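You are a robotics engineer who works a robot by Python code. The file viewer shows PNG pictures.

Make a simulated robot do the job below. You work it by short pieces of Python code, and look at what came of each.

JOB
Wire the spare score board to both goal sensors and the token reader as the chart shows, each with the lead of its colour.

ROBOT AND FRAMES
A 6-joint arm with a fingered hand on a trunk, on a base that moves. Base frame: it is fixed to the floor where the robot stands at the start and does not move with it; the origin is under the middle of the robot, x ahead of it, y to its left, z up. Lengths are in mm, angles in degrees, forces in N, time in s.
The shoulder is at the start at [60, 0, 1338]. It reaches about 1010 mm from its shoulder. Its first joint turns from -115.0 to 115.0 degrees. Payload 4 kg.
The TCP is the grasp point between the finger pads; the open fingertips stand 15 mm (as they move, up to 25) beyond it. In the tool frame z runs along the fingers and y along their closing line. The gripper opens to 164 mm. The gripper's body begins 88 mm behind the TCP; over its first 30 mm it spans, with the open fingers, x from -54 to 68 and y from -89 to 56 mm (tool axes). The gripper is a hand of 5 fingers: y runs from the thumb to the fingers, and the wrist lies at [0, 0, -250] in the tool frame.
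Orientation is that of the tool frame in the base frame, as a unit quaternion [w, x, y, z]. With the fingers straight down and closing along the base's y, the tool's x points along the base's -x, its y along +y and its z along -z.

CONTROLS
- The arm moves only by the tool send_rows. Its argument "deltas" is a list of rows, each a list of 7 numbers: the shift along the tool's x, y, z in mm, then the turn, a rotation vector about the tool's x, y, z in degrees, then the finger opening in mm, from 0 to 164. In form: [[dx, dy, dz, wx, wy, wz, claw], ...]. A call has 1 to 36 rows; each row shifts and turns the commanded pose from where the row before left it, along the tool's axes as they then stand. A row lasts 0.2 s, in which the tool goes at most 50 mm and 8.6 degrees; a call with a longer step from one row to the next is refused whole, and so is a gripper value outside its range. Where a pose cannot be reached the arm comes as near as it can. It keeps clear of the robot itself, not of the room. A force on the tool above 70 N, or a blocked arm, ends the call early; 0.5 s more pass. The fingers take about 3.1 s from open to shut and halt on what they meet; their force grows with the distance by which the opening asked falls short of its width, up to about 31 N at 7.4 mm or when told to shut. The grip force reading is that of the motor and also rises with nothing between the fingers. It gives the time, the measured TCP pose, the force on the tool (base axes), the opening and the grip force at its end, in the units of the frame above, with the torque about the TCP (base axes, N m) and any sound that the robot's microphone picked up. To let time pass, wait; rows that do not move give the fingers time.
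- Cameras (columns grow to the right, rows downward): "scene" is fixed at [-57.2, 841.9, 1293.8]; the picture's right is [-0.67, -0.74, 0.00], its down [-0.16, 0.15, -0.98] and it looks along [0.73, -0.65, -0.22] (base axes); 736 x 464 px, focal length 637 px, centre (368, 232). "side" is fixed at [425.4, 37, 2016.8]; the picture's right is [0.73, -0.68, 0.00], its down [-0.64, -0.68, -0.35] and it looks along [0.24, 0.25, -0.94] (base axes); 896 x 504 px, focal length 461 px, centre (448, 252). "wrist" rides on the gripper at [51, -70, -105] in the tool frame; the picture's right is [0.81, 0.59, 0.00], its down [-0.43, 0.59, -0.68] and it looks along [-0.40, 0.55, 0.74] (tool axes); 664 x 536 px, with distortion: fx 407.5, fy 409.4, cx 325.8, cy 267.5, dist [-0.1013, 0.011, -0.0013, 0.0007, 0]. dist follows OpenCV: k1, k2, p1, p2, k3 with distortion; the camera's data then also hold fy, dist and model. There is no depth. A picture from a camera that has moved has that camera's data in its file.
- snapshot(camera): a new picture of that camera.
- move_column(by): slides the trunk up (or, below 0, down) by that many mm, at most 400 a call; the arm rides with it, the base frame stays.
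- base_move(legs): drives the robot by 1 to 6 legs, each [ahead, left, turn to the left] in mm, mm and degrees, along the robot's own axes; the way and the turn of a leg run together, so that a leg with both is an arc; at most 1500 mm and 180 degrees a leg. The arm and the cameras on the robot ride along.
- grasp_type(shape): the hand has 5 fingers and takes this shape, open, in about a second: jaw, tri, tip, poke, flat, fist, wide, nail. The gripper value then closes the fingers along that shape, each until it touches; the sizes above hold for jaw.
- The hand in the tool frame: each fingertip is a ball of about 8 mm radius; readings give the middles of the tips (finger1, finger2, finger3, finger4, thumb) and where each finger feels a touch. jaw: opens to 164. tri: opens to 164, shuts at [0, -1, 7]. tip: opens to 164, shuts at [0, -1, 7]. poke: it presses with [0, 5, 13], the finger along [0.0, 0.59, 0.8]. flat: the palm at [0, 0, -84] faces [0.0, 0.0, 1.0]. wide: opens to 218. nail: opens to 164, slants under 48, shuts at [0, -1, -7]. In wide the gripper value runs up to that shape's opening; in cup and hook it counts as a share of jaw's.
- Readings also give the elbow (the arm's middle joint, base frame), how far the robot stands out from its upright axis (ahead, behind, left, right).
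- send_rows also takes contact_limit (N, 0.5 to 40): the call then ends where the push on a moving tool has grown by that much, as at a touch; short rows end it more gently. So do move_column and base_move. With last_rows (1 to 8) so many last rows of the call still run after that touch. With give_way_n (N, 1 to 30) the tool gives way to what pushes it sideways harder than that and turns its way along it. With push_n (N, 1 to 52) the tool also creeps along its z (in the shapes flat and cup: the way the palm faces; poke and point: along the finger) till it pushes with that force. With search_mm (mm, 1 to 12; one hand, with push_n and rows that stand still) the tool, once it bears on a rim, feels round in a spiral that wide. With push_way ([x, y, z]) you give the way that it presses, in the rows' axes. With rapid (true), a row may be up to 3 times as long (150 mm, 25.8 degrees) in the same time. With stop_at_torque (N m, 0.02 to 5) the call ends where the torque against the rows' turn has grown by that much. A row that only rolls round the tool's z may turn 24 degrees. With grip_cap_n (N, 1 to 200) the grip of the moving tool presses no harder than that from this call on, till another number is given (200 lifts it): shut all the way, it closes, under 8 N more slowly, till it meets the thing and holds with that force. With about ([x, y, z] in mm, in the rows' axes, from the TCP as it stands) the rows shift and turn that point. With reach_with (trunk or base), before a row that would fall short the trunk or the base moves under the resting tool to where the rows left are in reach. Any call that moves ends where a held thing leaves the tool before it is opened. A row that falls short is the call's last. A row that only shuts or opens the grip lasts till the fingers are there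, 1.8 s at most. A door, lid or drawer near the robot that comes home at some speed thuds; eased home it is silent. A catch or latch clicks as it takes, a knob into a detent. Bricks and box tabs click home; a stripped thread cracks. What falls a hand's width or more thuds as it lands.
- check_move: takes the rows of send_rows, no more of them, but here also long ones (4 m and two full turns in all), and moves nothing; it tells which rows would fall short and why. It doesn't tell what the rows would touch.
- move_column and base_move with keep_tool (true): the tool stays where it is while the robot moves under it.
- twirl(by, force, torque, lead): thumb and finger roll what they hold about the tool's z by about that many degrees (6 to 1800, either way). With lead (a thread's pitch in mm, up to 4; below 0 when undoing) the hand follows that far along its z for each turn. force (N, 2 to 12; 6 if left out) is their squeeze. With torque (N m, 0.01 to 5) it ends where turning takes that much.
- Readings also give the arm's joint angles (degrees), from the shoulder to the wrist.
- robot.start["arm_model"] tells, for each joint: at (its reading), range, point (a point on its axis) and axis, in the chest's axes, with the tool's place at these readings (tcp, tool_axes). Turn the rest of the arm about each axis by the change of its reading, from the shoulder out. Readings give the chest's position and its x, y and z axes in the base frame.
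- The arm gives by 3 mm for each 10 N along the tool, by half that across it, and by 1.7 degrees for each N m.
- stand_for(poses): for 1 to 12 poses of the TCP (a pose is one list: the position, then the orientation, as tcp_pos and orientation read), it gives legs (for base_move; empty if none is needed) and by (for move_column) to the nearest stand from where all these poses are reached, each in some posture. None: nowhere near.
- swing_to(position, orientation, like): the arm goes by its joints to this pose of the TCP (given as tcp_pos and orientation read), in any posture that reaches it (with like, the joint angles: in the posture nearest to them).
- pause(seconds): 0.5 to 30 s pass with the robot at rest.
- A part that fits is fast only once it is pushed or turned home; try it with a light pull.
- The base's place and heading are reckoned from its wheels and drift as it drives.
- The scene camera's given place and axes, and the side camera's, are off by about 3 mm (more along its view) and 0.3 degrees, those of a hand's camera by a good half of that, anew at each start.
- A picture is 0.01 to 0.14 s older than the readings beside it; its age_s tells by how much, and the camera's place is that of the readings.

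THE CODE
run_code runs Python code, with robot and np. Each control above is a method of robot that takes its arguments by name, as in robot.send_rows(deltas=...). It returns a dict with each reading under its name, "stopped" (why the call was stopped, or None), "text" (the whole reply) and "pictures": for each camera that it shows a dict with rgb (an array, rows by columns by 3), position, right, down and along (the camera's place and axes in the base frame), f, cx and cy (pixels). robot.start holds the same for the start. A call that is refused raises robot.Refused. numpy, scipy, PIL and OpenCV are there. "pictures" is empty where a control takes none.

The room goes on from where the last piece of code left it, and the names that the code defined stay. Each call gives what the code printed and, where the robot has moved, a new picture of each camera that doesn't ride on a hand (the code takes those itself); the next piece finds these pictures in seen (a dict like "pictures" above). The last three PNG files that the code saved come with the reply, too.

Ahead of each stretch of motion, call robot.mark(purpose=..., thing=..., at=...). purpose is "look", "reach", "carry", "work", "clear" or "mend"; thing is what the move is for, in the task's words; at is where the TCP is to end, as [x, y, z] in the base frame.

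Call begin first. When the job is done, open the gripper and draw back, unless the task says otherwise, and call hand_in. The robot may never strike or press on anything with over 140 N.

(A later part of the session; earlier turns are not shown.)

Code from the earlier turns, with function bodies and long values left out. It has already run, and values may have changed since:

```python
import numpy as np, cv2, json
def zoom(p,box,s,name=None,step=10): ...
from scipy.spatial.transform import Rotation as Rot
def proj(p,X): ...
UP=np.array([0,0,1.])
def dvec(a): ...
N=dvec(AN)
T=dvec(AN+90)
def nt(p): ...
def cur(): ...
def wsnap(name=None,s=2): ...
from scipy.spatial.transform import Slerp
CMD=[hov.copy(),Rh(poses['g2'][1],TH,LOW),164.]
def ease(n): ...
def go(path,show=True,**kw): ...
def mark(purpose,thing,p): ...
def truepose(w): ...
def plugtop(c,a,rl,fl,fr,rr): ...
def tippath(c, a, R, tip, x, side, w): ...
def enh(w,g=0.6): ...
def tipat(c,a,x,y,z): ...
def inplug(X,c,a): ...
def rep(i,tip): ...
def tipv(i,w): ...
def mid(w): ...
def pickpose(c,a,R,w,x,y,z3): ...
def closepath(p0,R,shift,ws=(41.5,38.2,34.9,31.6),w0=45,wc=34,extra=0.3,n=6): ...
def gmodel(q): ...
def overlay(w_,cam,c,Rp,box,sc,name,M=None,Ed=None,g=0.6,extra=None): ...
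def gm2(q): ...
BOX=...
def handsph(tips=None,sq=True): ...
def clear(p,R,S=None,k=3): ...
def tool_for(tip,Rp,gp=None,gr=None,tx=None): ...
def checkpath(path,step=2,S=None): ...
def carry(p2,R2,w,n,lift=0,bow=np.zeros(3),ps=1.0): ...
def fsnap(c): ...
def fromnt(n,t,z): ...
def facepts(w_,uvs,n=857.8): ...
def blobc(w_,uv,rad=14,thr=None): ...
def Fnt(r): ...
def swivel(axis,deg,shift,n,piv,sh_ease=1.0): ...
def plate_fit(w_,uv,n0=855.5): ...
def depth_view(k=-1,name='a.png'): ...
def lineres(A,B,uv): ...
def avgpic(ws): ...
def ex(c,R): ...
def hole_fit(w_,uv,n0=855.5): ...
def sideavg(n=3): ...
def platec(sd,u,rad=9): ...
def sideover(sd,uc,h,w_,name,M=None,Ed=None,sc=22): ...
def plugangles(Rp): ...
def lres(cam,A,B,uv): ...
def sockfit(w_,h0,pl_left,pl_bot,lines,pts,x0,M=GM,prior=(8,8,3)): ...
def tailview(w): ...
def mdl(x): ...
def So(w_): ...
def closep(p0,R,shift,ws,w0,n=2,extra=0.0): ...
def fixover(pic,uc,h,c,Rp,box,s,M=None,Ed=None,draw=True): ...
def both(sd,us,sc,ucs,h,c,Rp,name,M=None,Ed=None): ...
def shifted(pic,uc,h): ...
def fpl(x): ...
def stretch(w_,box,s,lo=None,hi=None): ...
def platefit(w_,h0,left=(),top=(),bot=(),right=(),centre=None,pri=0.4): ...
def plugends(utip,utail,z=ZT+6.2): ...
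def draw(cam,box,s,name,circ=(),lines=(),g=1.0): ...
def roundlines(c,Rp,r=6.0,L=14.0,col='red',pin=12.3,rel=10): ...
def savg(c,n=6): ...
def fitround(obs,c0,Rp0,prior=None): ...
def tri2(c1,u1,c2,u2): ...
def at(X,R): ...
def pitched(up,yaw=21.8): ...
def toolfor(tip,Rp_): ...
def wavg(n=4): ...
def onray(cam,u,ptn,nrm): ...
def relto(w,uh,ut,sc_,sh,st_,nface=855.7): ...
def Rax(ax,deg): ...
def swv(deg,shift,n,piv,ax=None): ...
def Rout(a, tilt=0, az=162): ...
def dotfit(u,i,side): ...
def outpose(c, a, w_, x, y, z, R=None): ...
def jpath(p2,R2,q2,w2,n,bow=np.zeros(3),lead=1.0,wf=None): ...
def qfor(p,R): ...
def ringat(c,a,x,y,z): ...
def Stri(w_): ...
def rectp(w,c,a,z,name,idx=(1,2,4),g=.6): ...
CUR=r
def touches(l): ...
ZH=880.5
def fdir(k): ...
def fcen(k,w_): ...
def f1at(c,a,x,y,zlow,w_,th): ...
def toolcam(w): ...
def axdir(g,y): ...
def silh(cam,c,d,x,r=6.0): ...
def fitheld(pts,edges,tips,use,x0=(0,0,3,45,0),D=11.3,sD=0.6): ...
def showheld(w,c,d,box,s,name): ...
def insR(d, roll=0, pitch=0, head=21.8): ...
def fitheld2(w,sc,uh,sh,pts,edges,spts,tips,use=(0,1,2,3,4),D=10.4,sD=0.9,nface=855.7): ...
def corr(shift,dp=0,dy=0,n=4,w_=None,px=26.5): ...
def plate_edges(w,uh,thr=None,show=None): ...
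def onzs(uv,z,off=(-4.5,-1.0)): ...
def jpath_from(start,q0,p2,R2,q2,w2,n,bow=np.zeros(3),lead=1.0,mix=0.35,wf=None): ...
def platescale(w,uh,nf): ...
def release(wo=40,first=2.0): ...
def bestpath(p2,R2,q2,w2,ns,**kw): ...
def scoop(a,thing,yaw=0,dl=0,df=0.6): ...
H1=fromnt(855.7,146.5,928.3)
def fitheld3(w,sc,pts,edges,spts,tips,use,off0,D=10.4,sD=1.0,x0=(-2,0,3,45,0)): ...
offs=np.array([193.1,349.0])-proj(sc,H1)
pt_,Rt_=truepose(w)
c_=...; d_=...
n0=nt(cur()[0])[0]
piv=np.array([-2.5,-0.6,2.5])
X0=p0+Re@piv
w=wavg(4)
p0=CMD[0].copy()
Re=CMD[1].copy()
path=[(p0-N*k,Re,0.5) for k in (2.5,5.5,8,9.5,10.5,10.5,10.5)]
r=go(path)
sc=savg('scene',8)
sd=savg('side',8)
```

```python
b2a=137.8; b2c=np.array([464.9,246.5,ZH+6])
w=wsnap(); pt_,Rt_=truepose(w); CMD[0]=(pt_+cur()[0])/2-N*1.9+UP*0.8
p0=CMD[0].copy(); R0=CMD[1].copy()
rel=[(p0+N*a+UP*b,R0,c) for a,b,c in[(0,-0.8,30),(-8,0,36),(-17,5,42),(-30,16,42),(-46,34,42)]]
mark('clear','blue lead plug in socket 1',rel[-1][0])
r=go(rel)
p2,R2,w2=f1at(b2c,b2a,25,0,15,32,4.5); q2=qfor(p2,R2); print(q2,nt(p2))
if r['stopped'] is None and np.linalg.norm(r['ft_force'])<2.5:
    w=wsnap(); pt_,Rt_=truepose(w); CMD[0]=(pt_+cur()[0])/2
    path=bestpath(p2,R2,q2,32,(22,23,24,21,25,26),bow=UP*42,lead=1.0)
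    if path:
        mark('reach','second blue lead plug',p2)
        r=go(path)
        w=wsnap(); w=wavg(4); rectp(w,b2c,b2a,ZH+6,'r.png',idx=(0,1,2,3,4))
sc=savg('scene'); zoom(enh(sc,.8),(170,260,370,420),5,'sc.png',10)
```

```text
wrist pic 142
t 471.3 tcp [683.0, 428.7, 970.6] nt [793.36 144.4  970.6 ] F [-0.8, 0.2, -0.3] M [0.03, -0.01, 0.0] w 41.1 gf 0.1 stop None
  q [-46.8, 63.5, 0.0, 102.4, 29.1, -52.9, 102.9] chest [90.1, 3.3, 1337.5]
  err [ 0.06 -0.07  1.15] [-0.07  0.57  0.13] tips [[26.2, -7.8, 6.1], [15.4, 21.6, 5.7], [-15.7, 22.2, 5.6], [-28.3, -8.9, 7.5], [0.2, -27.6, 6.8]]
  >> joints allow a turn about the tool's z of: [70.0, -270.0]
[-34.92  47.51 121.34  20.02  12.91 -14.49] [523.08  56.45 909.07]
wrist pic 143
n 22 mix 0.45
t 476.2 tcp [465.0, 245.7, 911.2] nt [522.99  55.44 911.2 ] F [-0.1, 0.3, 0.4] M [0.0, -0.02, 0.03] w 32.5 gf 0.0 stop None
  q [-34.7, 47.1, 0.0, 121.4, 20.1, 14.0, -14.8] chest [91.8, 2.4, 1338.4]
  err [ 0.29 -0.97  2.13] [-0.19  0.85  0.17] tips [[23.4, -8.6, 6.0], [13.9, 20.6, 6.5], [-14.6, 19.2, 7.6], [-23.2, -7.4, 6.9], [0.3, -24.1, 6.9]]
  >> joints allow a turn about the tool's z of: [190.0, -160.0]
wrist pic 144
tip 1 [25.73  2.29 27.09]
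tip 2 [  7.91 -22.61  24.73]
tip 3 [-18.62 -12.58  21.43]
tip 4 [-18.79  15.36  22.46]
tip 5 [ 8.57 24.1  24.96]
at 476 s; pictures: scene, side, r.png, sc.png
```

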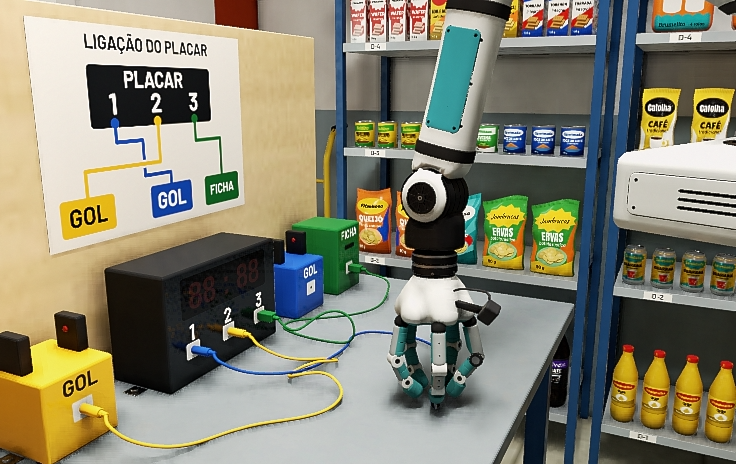

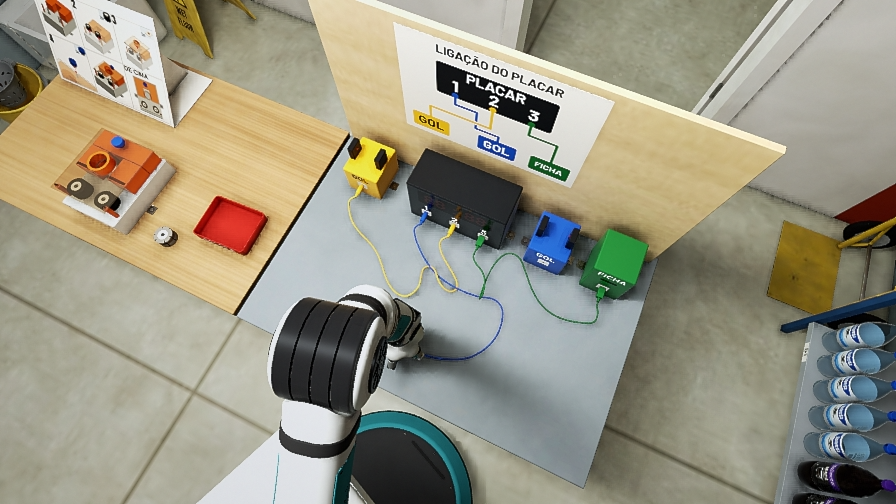

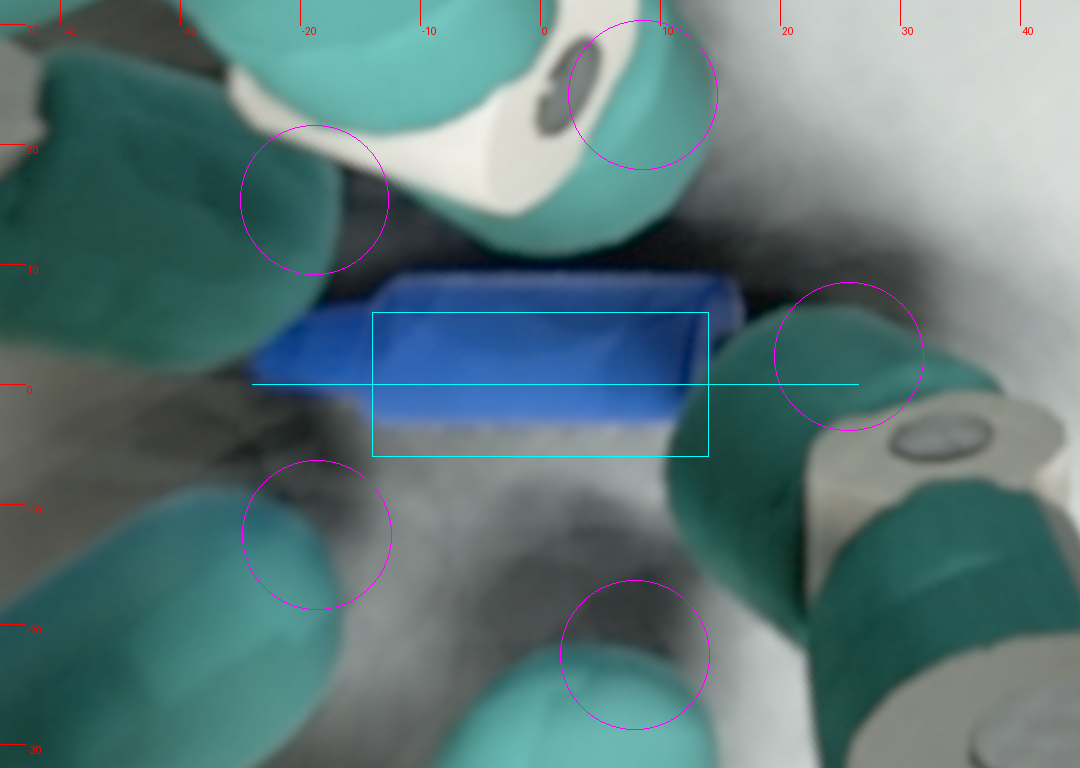

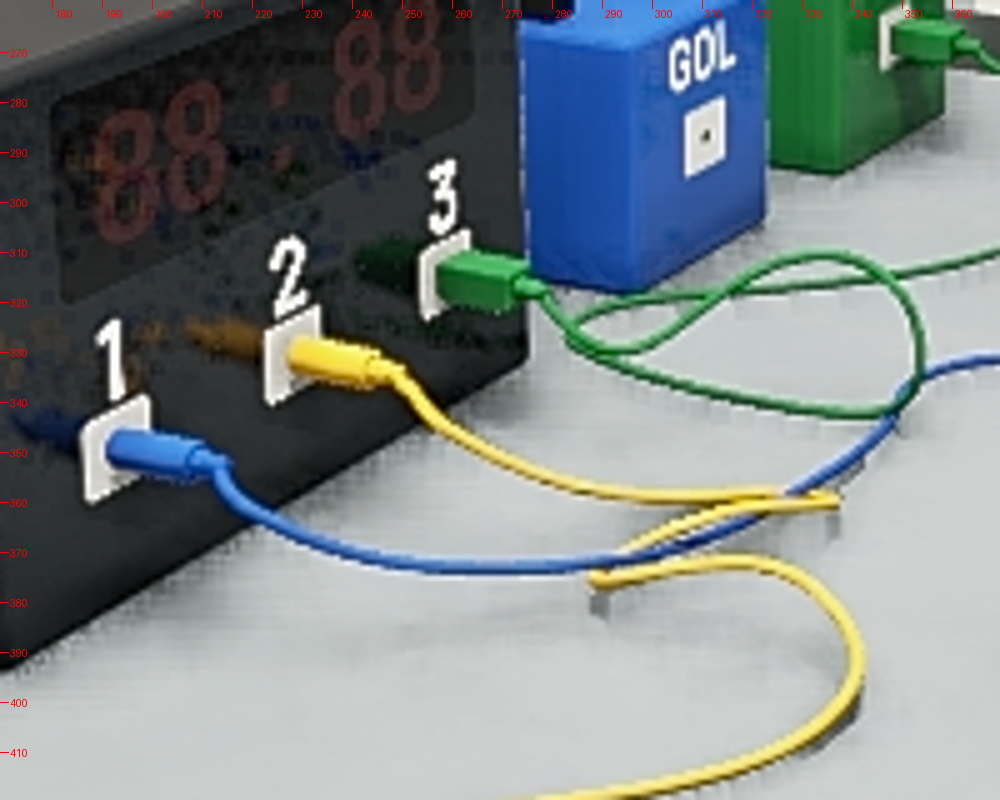

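```python
f_=dvec(b2a); l_=dvec(b2a+90)
b2c=b2c+f_*0.8+l_*3.05
pc=CMD[0].copy(); Rc0=CMD[1].copy(); dxy=f_*(-0.3)+l_*1.7
zs=[1.8,4.6,7.3,9.4,11.0,12.1,13.0,13.8,14.5]
path=[(pc+dxy*min(1,(i+1)/2.5)-UP*z,Rax(l_,min(1,(i+1)/2.5)*1.0)@Rc0,32) for i,z in enumerate(zs)]
mark('reach','second blue lead plug',path[-1][0])
r=go(path,contact_limit=1.6)
w=wsnap(); w=wavg(4)
rectp(w,b2c,b2a,ZH+10,'r.png',idx=(0,1,2,3,4))
```

```text
t 478.4 tcp [464.4, 243.4, 897.8] nt [521.58  53.53 897.8 ] F [0.4, 0.4, -0.2] M [-0.01, 0.04, 0.01] w 32.5 gf 0.0 stop stopped in row 9: the force on the tool changed by as much as was asked; the commanded pose now lies on the row's line, as far along as the tool got
  q [-35.2, 48.9, 0.0, 120.9, 18.1, 11.9, -12.4] chest [91.5, 2.4, 1338.4]
  err [ 0.61 -1.81  3.23] [-0.15  0.5   0.16] tips [[23.1, -6.7, 6.4], [13.9, 20.6, 6.5], [-14.6, 19.2, 7.6], [-23.2, -7.4, 6.9], [0.3, -24.1, 6.9]]
  >> touch: [[22.1, -4.0, 16.1], -, -, -, -]
  >> joints allow a turn about the tool's z of: [180.0, -160.0]
  >> stopped in row 9: the force on the tool changed by as much as was asked; the commanded pose now lies on the row's line, as far along as the tool got
wrist pic 145
tip 1 [21.61 -1.14 13.73]
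tip 2 [  4.53 -24.29  12.24]
tip 3 [-22.03 -14.19   9.43]
tip 4 [-22.11  13.75  10.4 ]
tip 5 [ 5.32 22.43 12.35]
at 478 s; pictures: scene, side, r.png
```

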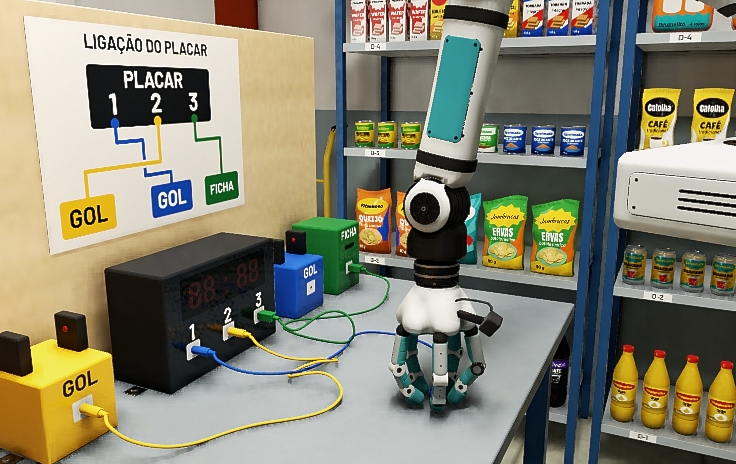

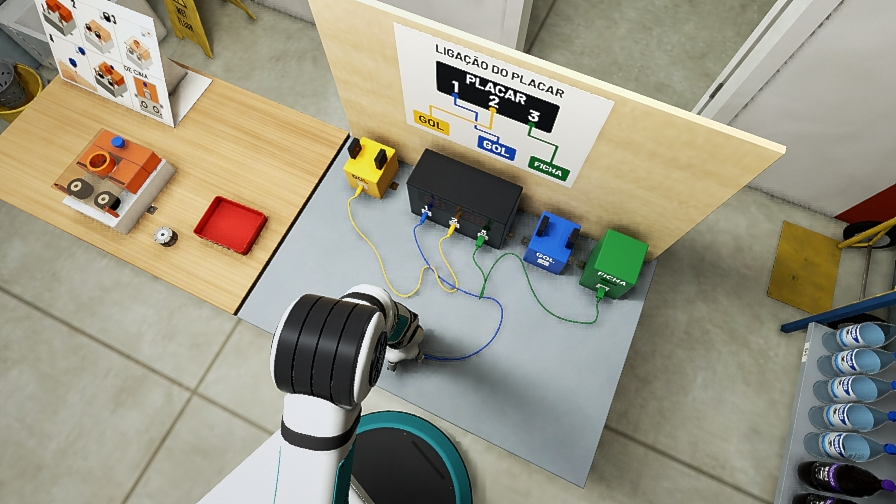

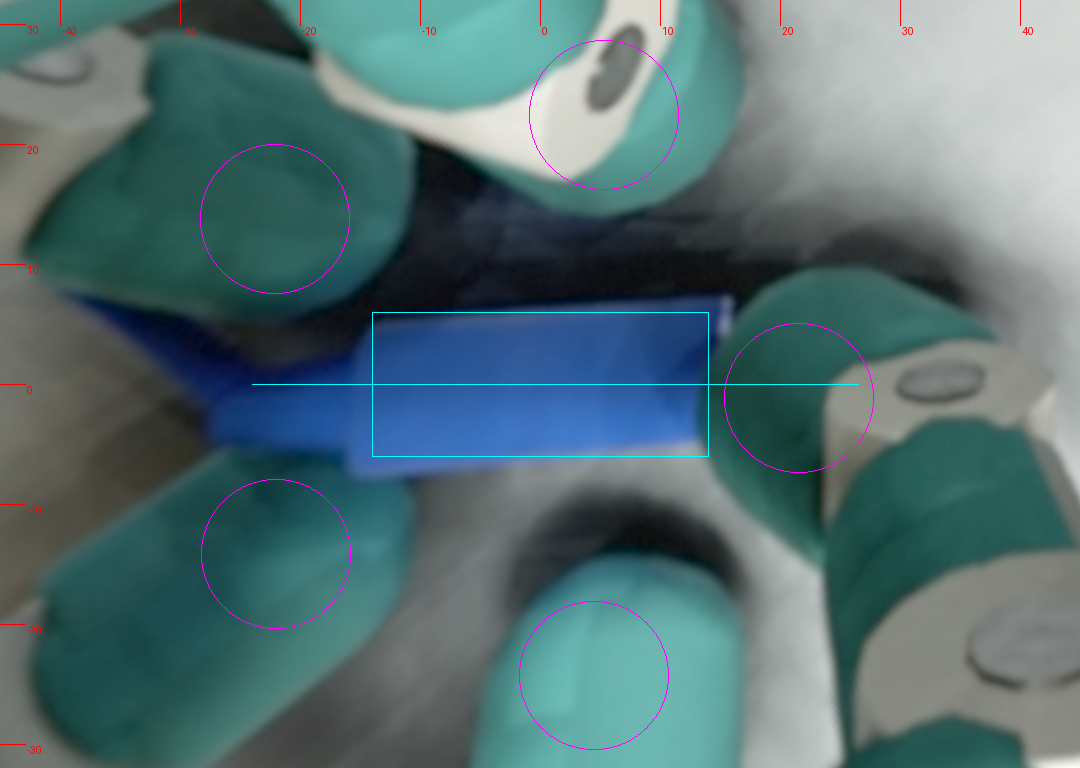

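```python
r=scoop(b2a,'second blue lead plug',yaw=0,dl=0.5,df=3.3)
w=wsnap(); w=wavg(4); zoom(enh(w,.55),(250,140,400,330),5,'w.png')
sc=savg('scene'); zoom(enh(sc,.7),(395,350,475,420),11,'sc.png',5)
```

```text
t 481.8 tcp [462.6, 244.6, 901.0] nt [520.35  55.31 901.  ] F [0.6, -1.2, 4.5] M [0.09, 0.03, 0.04] w 20.2 gf 7.7 stop None
  q [-35.6, 48.4, 0.0, 121.3, 18.4, 12.1, -12.4] chest [89.9, 1.8, 1338.0]
  err [ 0.98 -0.65  1.4 ] [0.06 0.1  0.06] tips [[15.8, -6.2, 5.9], [5.4, 9.4, 1.8], [-7.9, 13.8, 5.0], [-17.5, -6.7, 6.6], [0.0, -9.8, 3.3]]
  >> touch: [[14.5, -5.5, 12.3], [5.7, 5.6, 9.6], [-5.4, 7.7, 6.3], [-12.6, -3.6, 7.1], -]
  >> joints allow a turn about the tool's z of: [180.0, -160.0]
ok False
wrist pic 146
at 482 s; pictures: scene, side, w.png, sc.png
```

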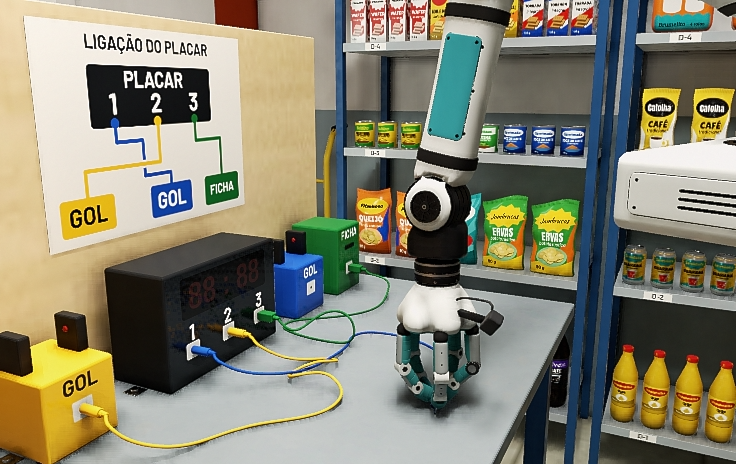

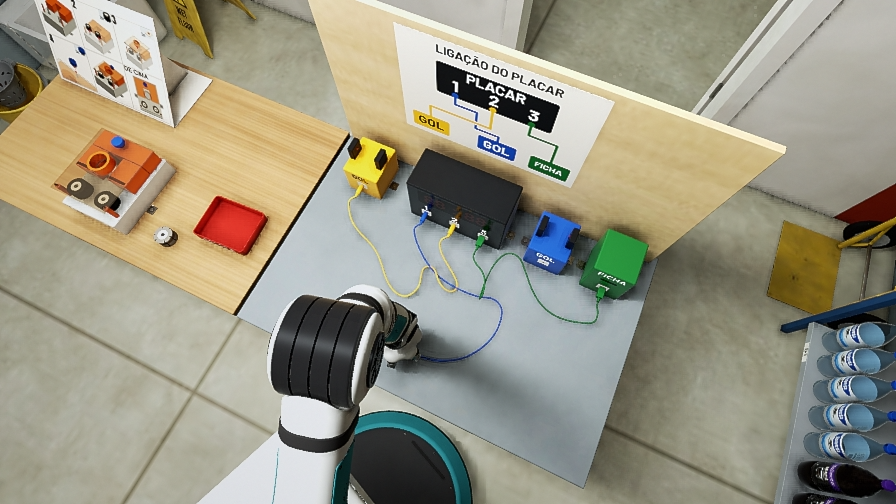

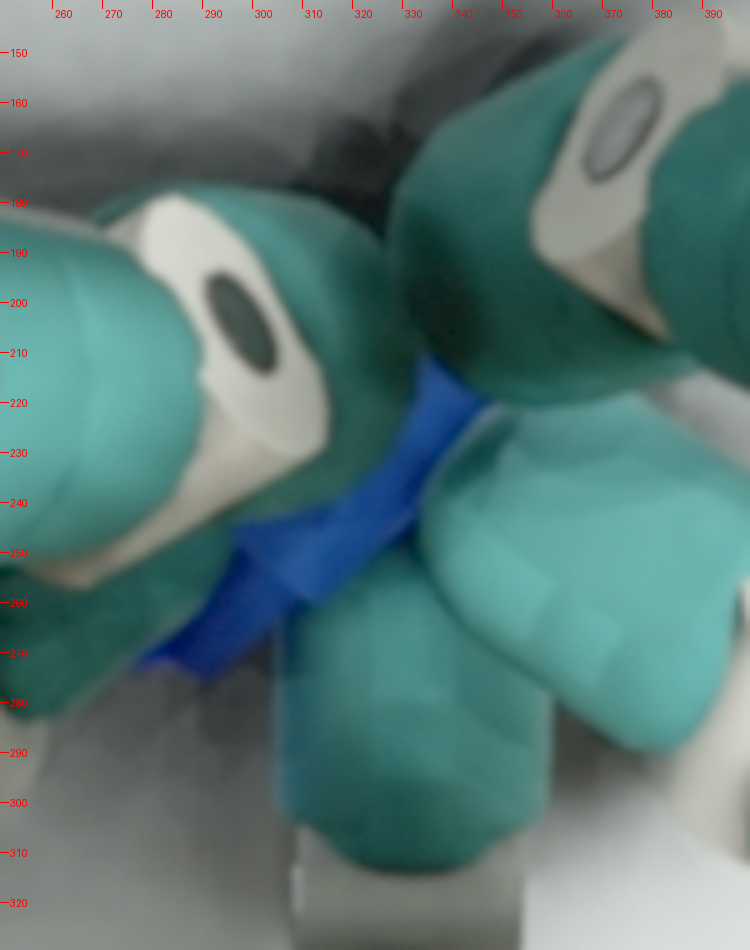

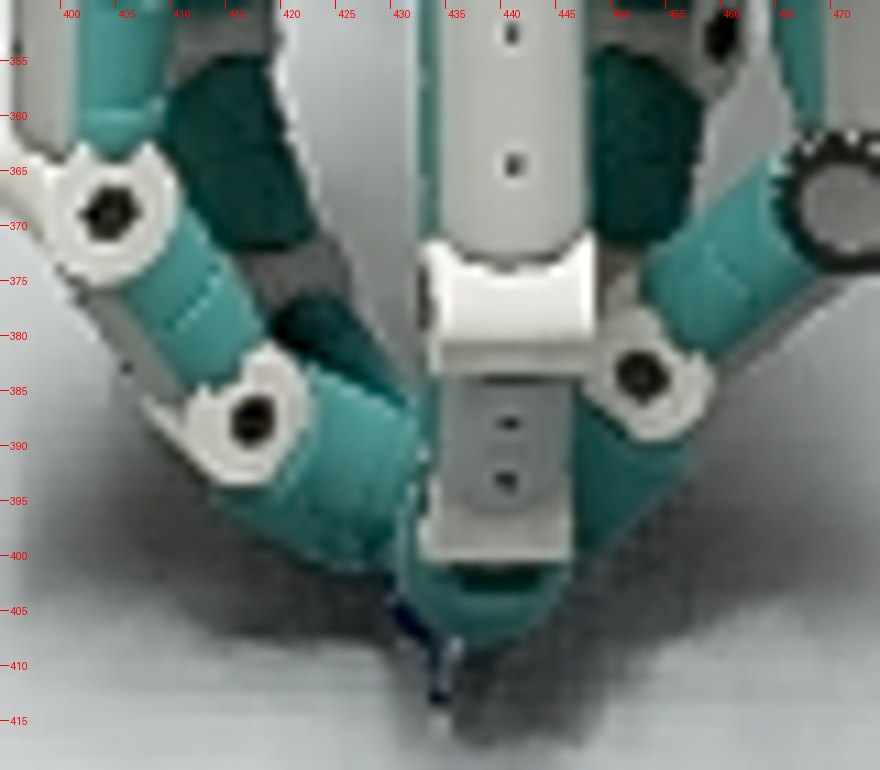

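```python
p0=CMD[0].copy(); R0=CMD[1].copy()
path=[(p0+UP*1.5,R0,26),(p0+UP*4.5,R0,33),(p0+UP*7,R0,33),(p0+UP*8,R0,33)]
mark('mend','second blue lead plug',path[-1][0])
r=go(path)
w=wsnap(); w=wavg(4)
rectp(w,b2c,b2a,ZH+6,'r.png',idx=(0,1,2,3,4),g=.5)
```

```text
t 483.0 tcp [462.3, 245.3, 908.0] nt [520.34  56.07 908.  ] F [0.4, -1.1, 0.3] M [0.03, -0.01, 0.0] w 33.5 gf 0.2 stop None
  q [-35.6, 47.3, 0.0, 121.8, 17.1, 12.5, -11.0] chest [90.2, 2.0, 1338.0]
  err [0.68 0.05 0.4 ] [ 0.16  0.04 -0.  ] tips [[22.7, -8.5, 5.5], [14.1, 18.2, 7.6], [-14.8, 20.2, 6.8], [-24.4, -7.1, 5.8], [-0.2, -25.5, 7.3]]
  >> joints allow a turn about the tool's z of: [180.0, -160.0]
wrist pic 147
tip 1 [25.26  0.75 23.84]
tip 2 [  9.06 -22.    20.49]
tip 3 [-19.05 -15.04  19.49]
tip 4 [-19.88  13.88  20.66]
tip 5 [ 8.83 23.97 21.13]
at 483 s; pictures: scene, side, r.png
```

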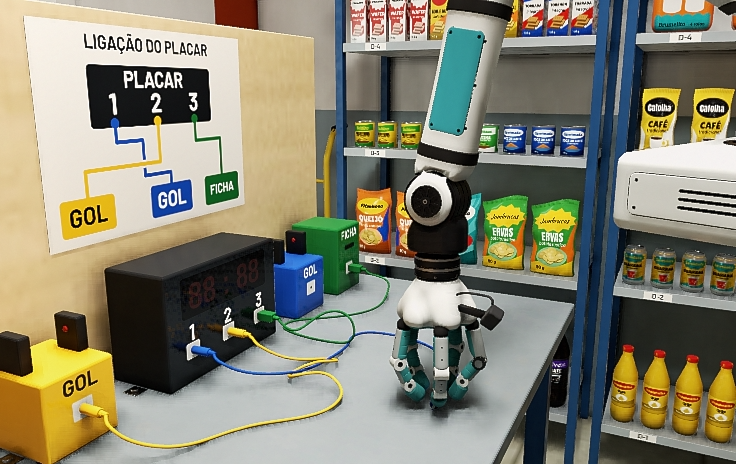

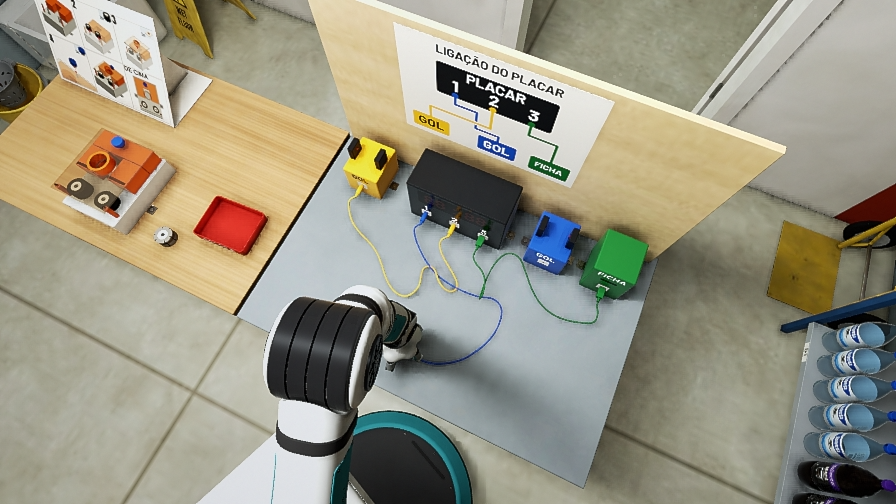

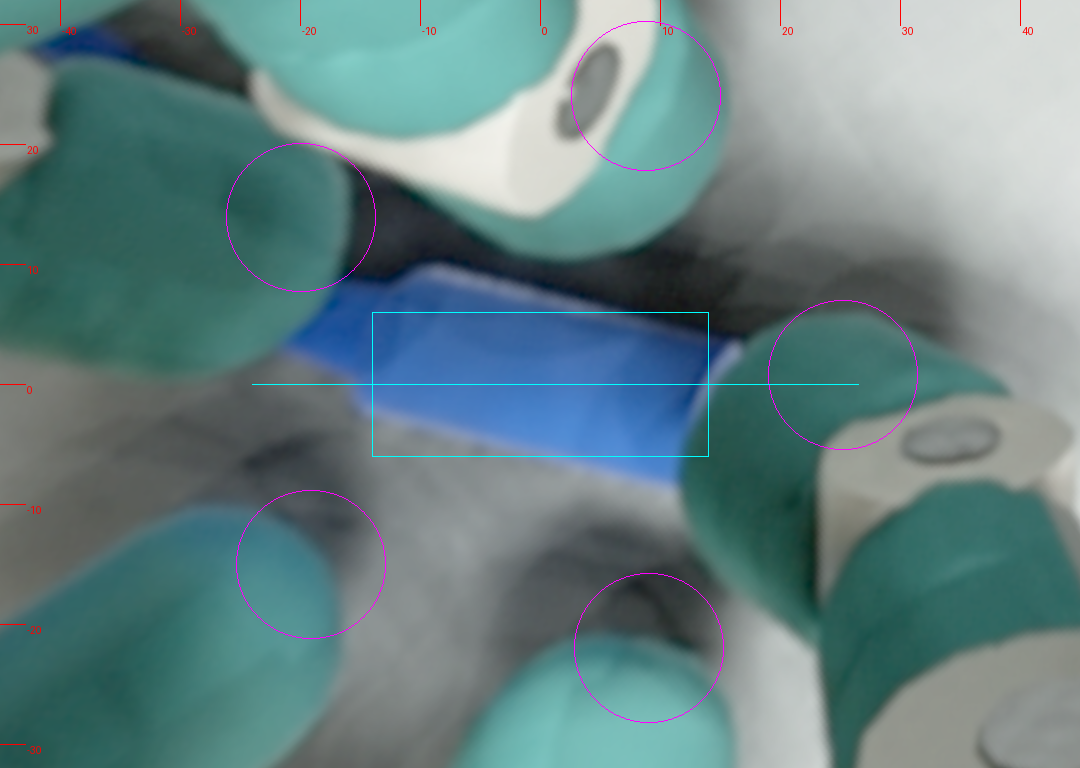

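```python
f_=dvec(b2a); l_=dvec(b2a+90)
b2c=b2c+f_*0.85+l_*0.85; b2a-=14.5
pt_,Rt_=truepose(w); off=CMD[0]-pt_
pa,Ra,_=f1at(b2c,b2a,25.2,-0.6,12.0,32,4.3)
pa[:2]+=off[:2]; print(pa-CMD[0])
p0=CMD[0].copy(); sl=Slerp([0,1],Rot.from_matrix([CMD[1],Ra])); path=[]
for s,z in [(0.35,0.2),(0.75,0.8),(1,2.5),(1,5),(1,7),(1,8.5),(1,9.6),(1,10.5),(1,11.3),(1,12)]:
    p=p0+(pa-p0)*s; p[2]=p0[2]-z; path.append((p,sl(s).as_matrix(),32 if s<1 or True else 32))
path=[(p,R,33) for p,R,_ in path]
mark('reach','second blue lead plug',path[-1][0])
r=go(path,contact_limit=2.2)
w=wsnap(); w=wavg(4)
rectp(w,b2c,b2a,ZH+10,'r.png',idx=(0,1,2,3,4),g=.5)
```

```text
[-0.69 -0.13 -1.44]
t 485.9 tcp [461.7, 244.9, 898.0] nt [519.63  55.93 898.  ] F [0.0, 0.1, 1.8] M [0.03, 0.06, 0.02] w 33.3 gf 0.1 stop stopped in row 10: the force on the tool changed by as much as was asked; the commanded pose now lies on the row's line, as far along as the tool got
  q [-35.2, 48.7, 0.0, 122.2, 26.9, 9.8, -6.4] chest [90.0, 1.9, 1338.0]
  err [ 0.77 -0.21  2.4 ] [ 0.19 -0.05 -0.01] tips [[22.4, -6.4, 6.9], [14.1, 18.2, 7.6], [-15.1, 20.8, 6.0], [-24.4, -7.1, 5.8], [-0.2, -25.5, 7.3]]
  >> touch: [[22.8, -7.0, 15.4], -, -, -, -]
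  >> joints allow a turn about the tool's z of: [180.0, -170.0]
  >> stopped in row 10: the force on the tool changed by as much as was asked; the commanded pose now lies on the row's line, as far along as the tool got
wrist pic 148
tip 1 [24.23 -1.88 12.05]
tip 2 [  8.79 -22.68  10.17]
tip 3 [-19.8  -16.07   9.58]
tip 4 [-19.98  13.34   9.75]
tip 5 [ 8.77 23.3  10.45]
at 486 s; pictures: scene, side, r.png
```

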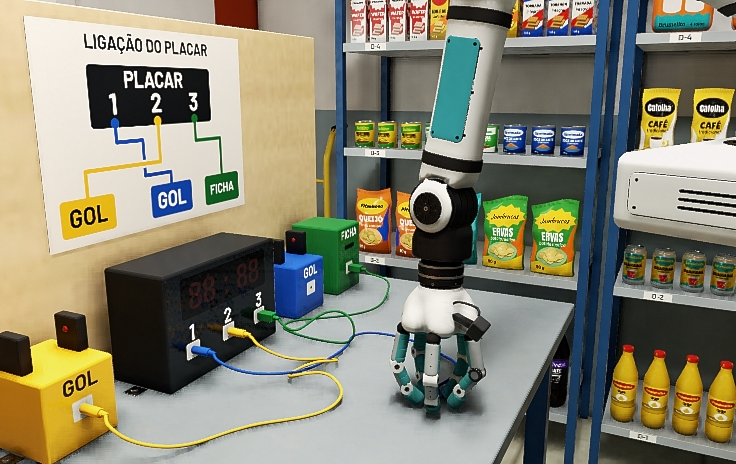

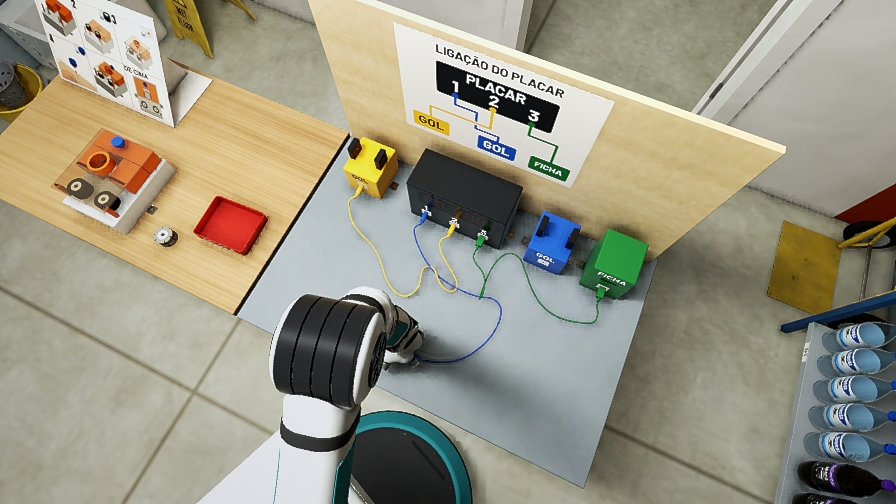

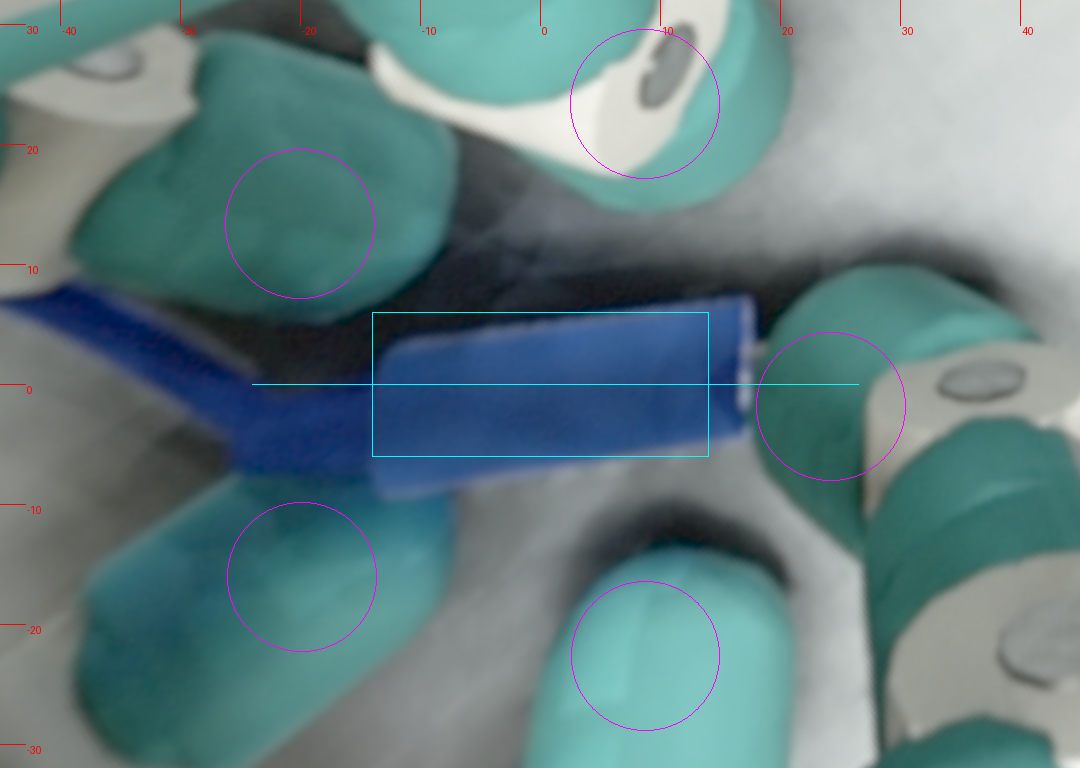

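```python
r=scoop(b2a,'second blue lead plug',yaw=0,dl=0,df=1.2)
w=wsnap(); w=wavg(4); zoom(enh(w,.55),(250,140,400,330),5,'w.png')
sc=savg('scene'); zoom(enh(sc,.7),(395,350,475,420),11,'sc.png',5)
```

```text
t 502.5 tcp [460.3, 246.2, 899.9] nt [518.81  57.65 899.9 ] F [0.4, -0.4, 0.4] M [-0.03, 0.02, 0.02] w 29.0 gf 8.1 stop None
  q [-35.4, 48.5, 0.0, 122.3, 26.6, 9.9, -5.9] chest [90.2, 1.9, 1338.0]
  err [-0.74  0.3   0.1 ] [-0.19  0.14 -0.08] tips [[13.5, -4.9, 2.9], [7.1, 9.0, 1.1], [-7.9, 13.8, 2.7], [-15.9, -6.9, 2.8], [0.5, -14.7, 2.7]]
  >> touch: [[8.0, -2.5, 5.8], [2.8, 5.5, 3.9], [-7.8, 7.9, 0.7], [-12.2, -2.4, 0.8], -]
  >> joints allow a turn about the tool's z of: [180.0, -170.0]
ok True
t 504.2 tcp [460.5, 245.9, 912.1] nt [518.89  57.3  912.1 ] F [0.0, 0.1, -0.1] M [-0.01, 0.02, 0.04] w 27.9 gf 19.5 stop None
  q [-35.4, 46.3, 0.0, 123.4, 23.8, 10.9, -3.2] chest [90.2, 2.0, 1338.0]
  err [-0.54 -0.   -0.7 ] [-0.19  0.14 -0.08] tips [[9.6, -4.2, 1.2], [5.6, 7.1, -0.2], [-5.6, 12.3, 2.2], [-13.5, -6.6, 1.9], [0.8, -12.4, 0.6]]
  >> touch: [[5.2, -2.2, 4.5], [3.3, 3.5, 1.1], [-4.9, 6.7, -0.5], [-9.6, -4.0, 0.7], [-0.4, -6.3, 2.2]]
  >> joints allow a turn about the tool's z of: [170.0, -170.0]
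wrist pic 149
at 504 s; pictures: scene, side, w.png, sc.png
```

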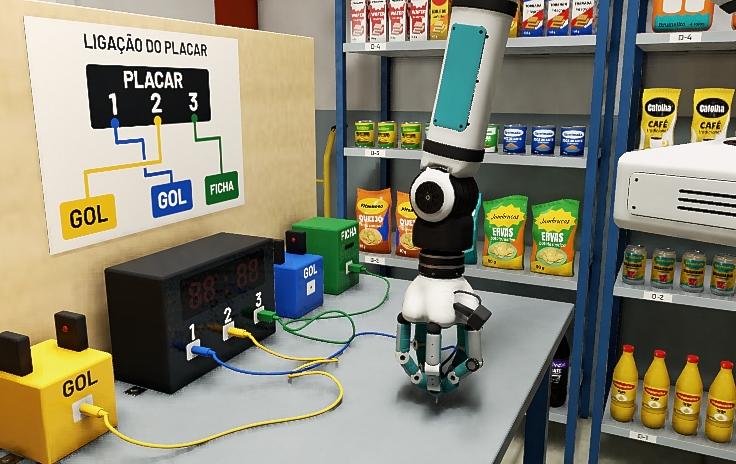

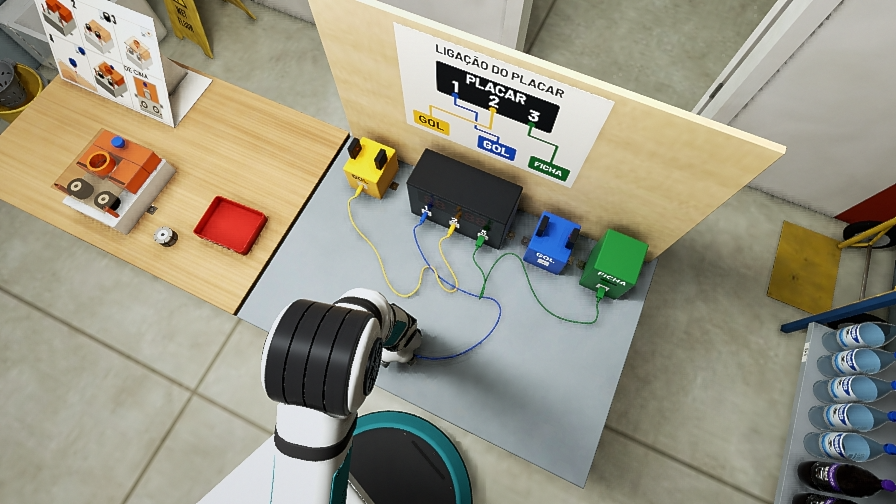

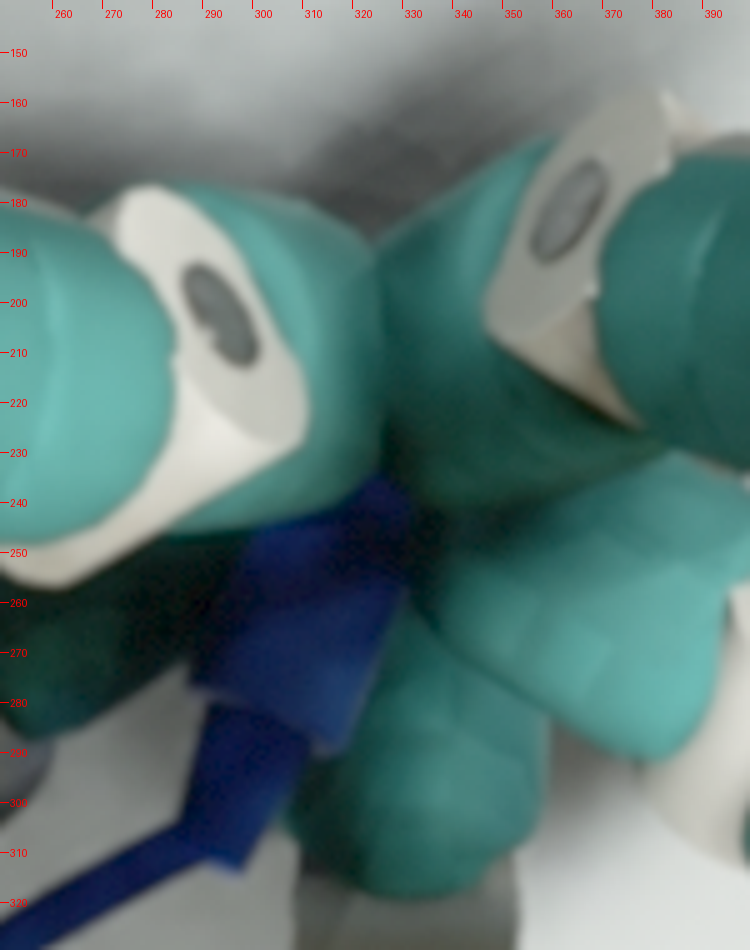

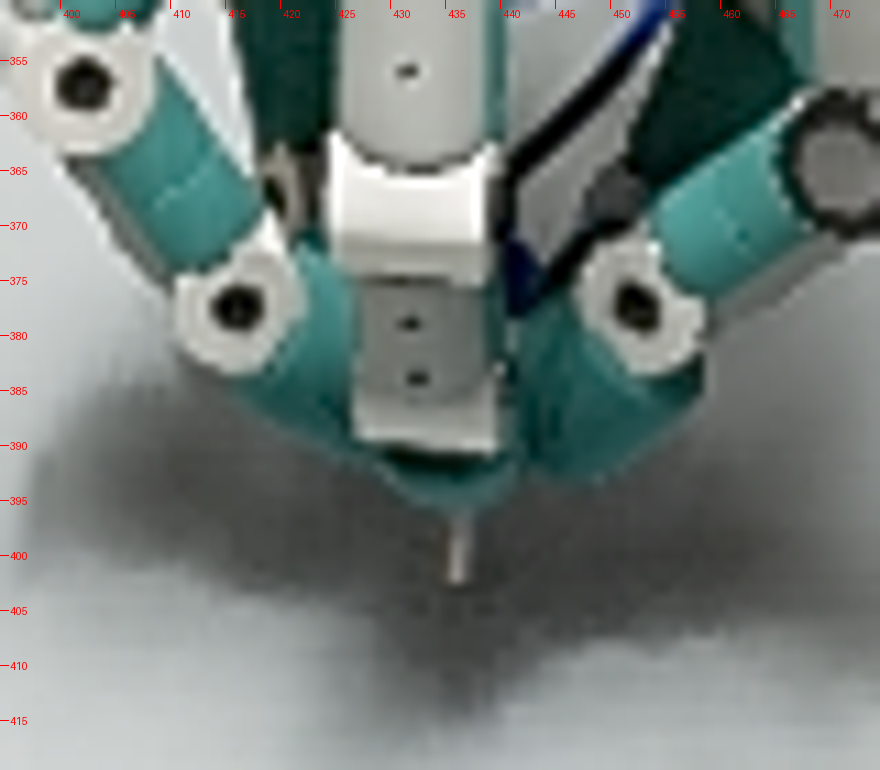

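```python
hc=np.array([-3.1,-0.7,2.4]); hd=axdir(39,-1.5)
w=wsnap(); sc=savg('scene',4); sd=savg('side',4)
print(CMD[0],cur()[0],truepose(w)[0])
HB=fromnt(855.7,-180,928) if 'HB' not in globals() or True else HB
print(HB, proj(sc,HB), proj(sd,HB))
zoom(enh(sc),(220,230,480,380),4,'a.png')
zoom(enh(sd),(380,40,760,380),3,'b.png',step=20)
```

```text
wrist pic 150
[461.04 245.9  912.8 ] [460.5 245.9 912.1] [460.37 246.15 911.76]
[861.35 150.65 928.  ] [314.89 288.09] [543.67 260.03]
at 504 s; pictures: a.png, b.png
```

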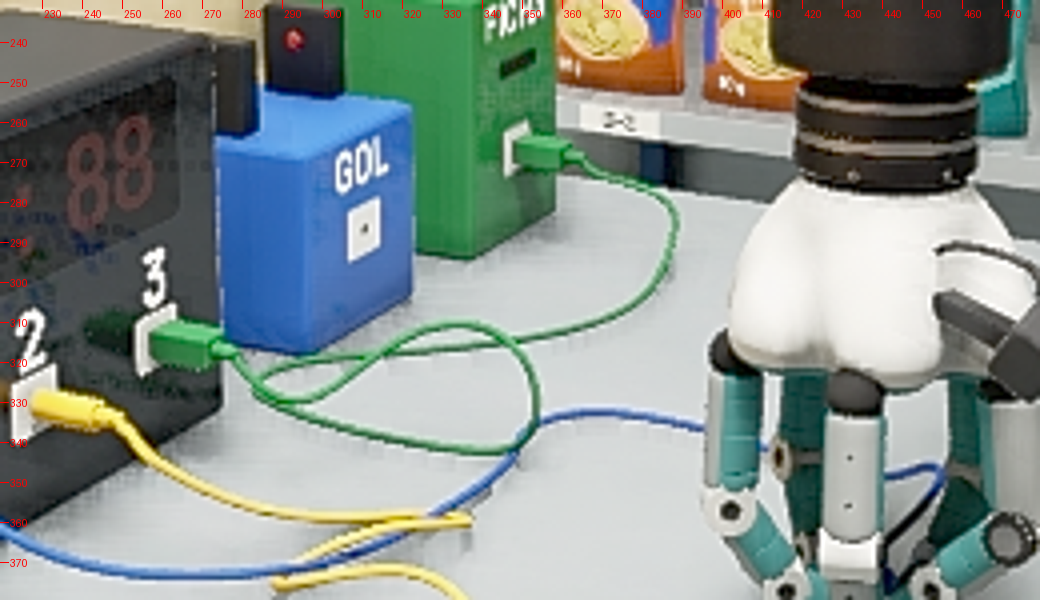

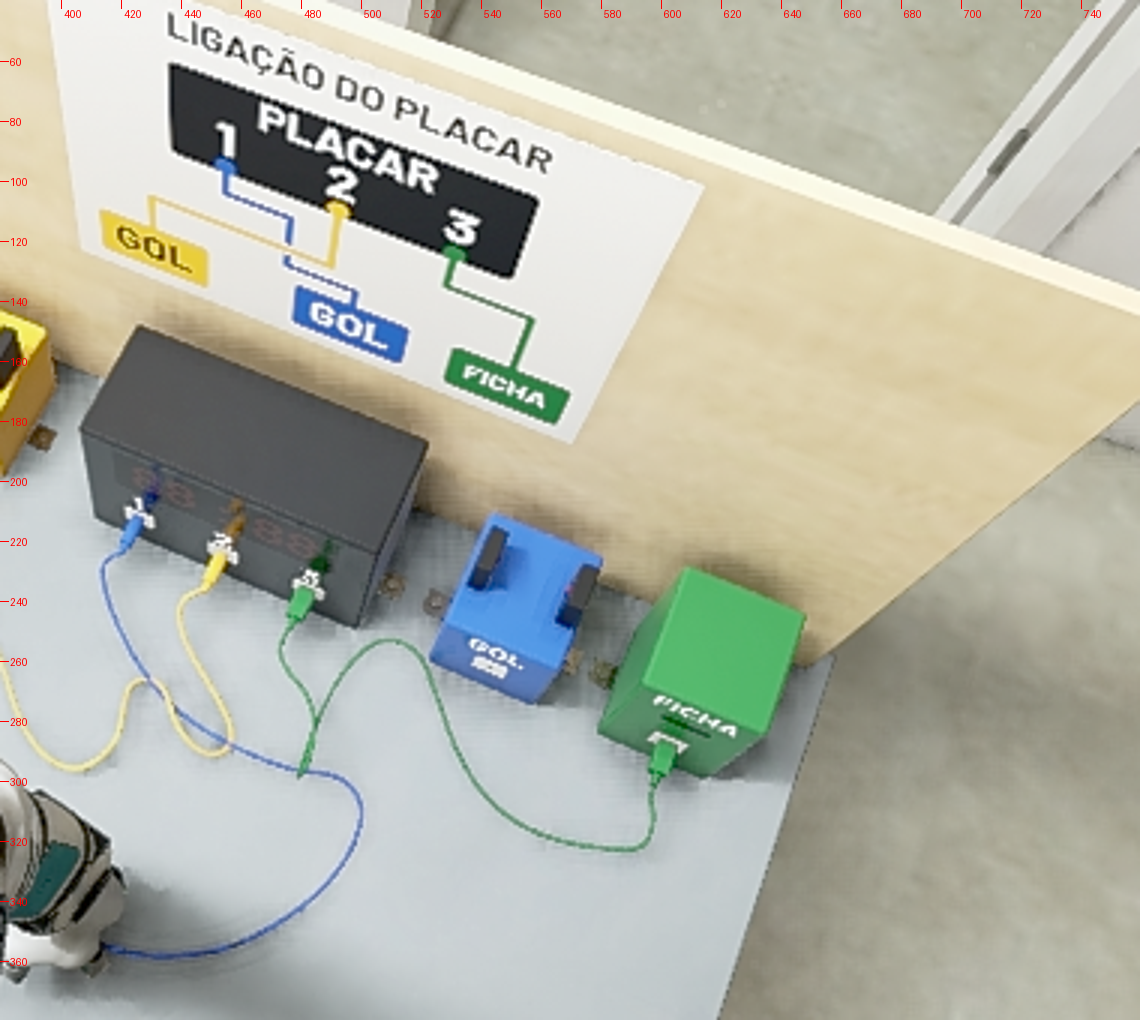

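```python
for nm in ('H1','H2','HY'):
    H=globals()[nm]; print(nm,nt(H),proj(sc,H),proj(sd,H))
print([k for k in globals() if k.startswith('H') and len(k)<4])
print(nt(onray(sc,np.array([310.6,286.5]),N*855.7,N)), nt(onray(sd,np.array([542.5,261.5]),N*855.7,N)))
zoom(enh(sd,1.0),(520,245,565,280),20,'a.png',step=5)
zoom(enh(sc,1.0),(295,270,330,305),24,'b.png',step=5)
print(BOX)
```

```text
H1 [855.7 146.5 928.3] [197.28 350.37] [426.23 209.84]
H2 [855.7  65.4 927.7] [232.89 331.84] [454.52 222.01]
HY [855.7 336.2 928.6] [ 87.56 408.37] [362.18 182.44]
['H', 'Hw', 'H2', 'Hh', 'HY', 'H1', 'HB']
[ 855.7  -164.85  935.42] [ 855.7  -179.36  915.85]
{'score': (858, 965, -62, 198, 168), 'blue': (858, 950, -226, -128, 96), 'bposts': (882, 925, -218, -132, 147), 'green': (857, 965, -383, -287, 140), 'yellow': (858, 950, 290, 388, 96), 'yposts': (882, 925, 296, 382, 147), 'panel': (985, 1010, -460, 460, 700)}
at 504 s; pictures: a.png, b.png
```

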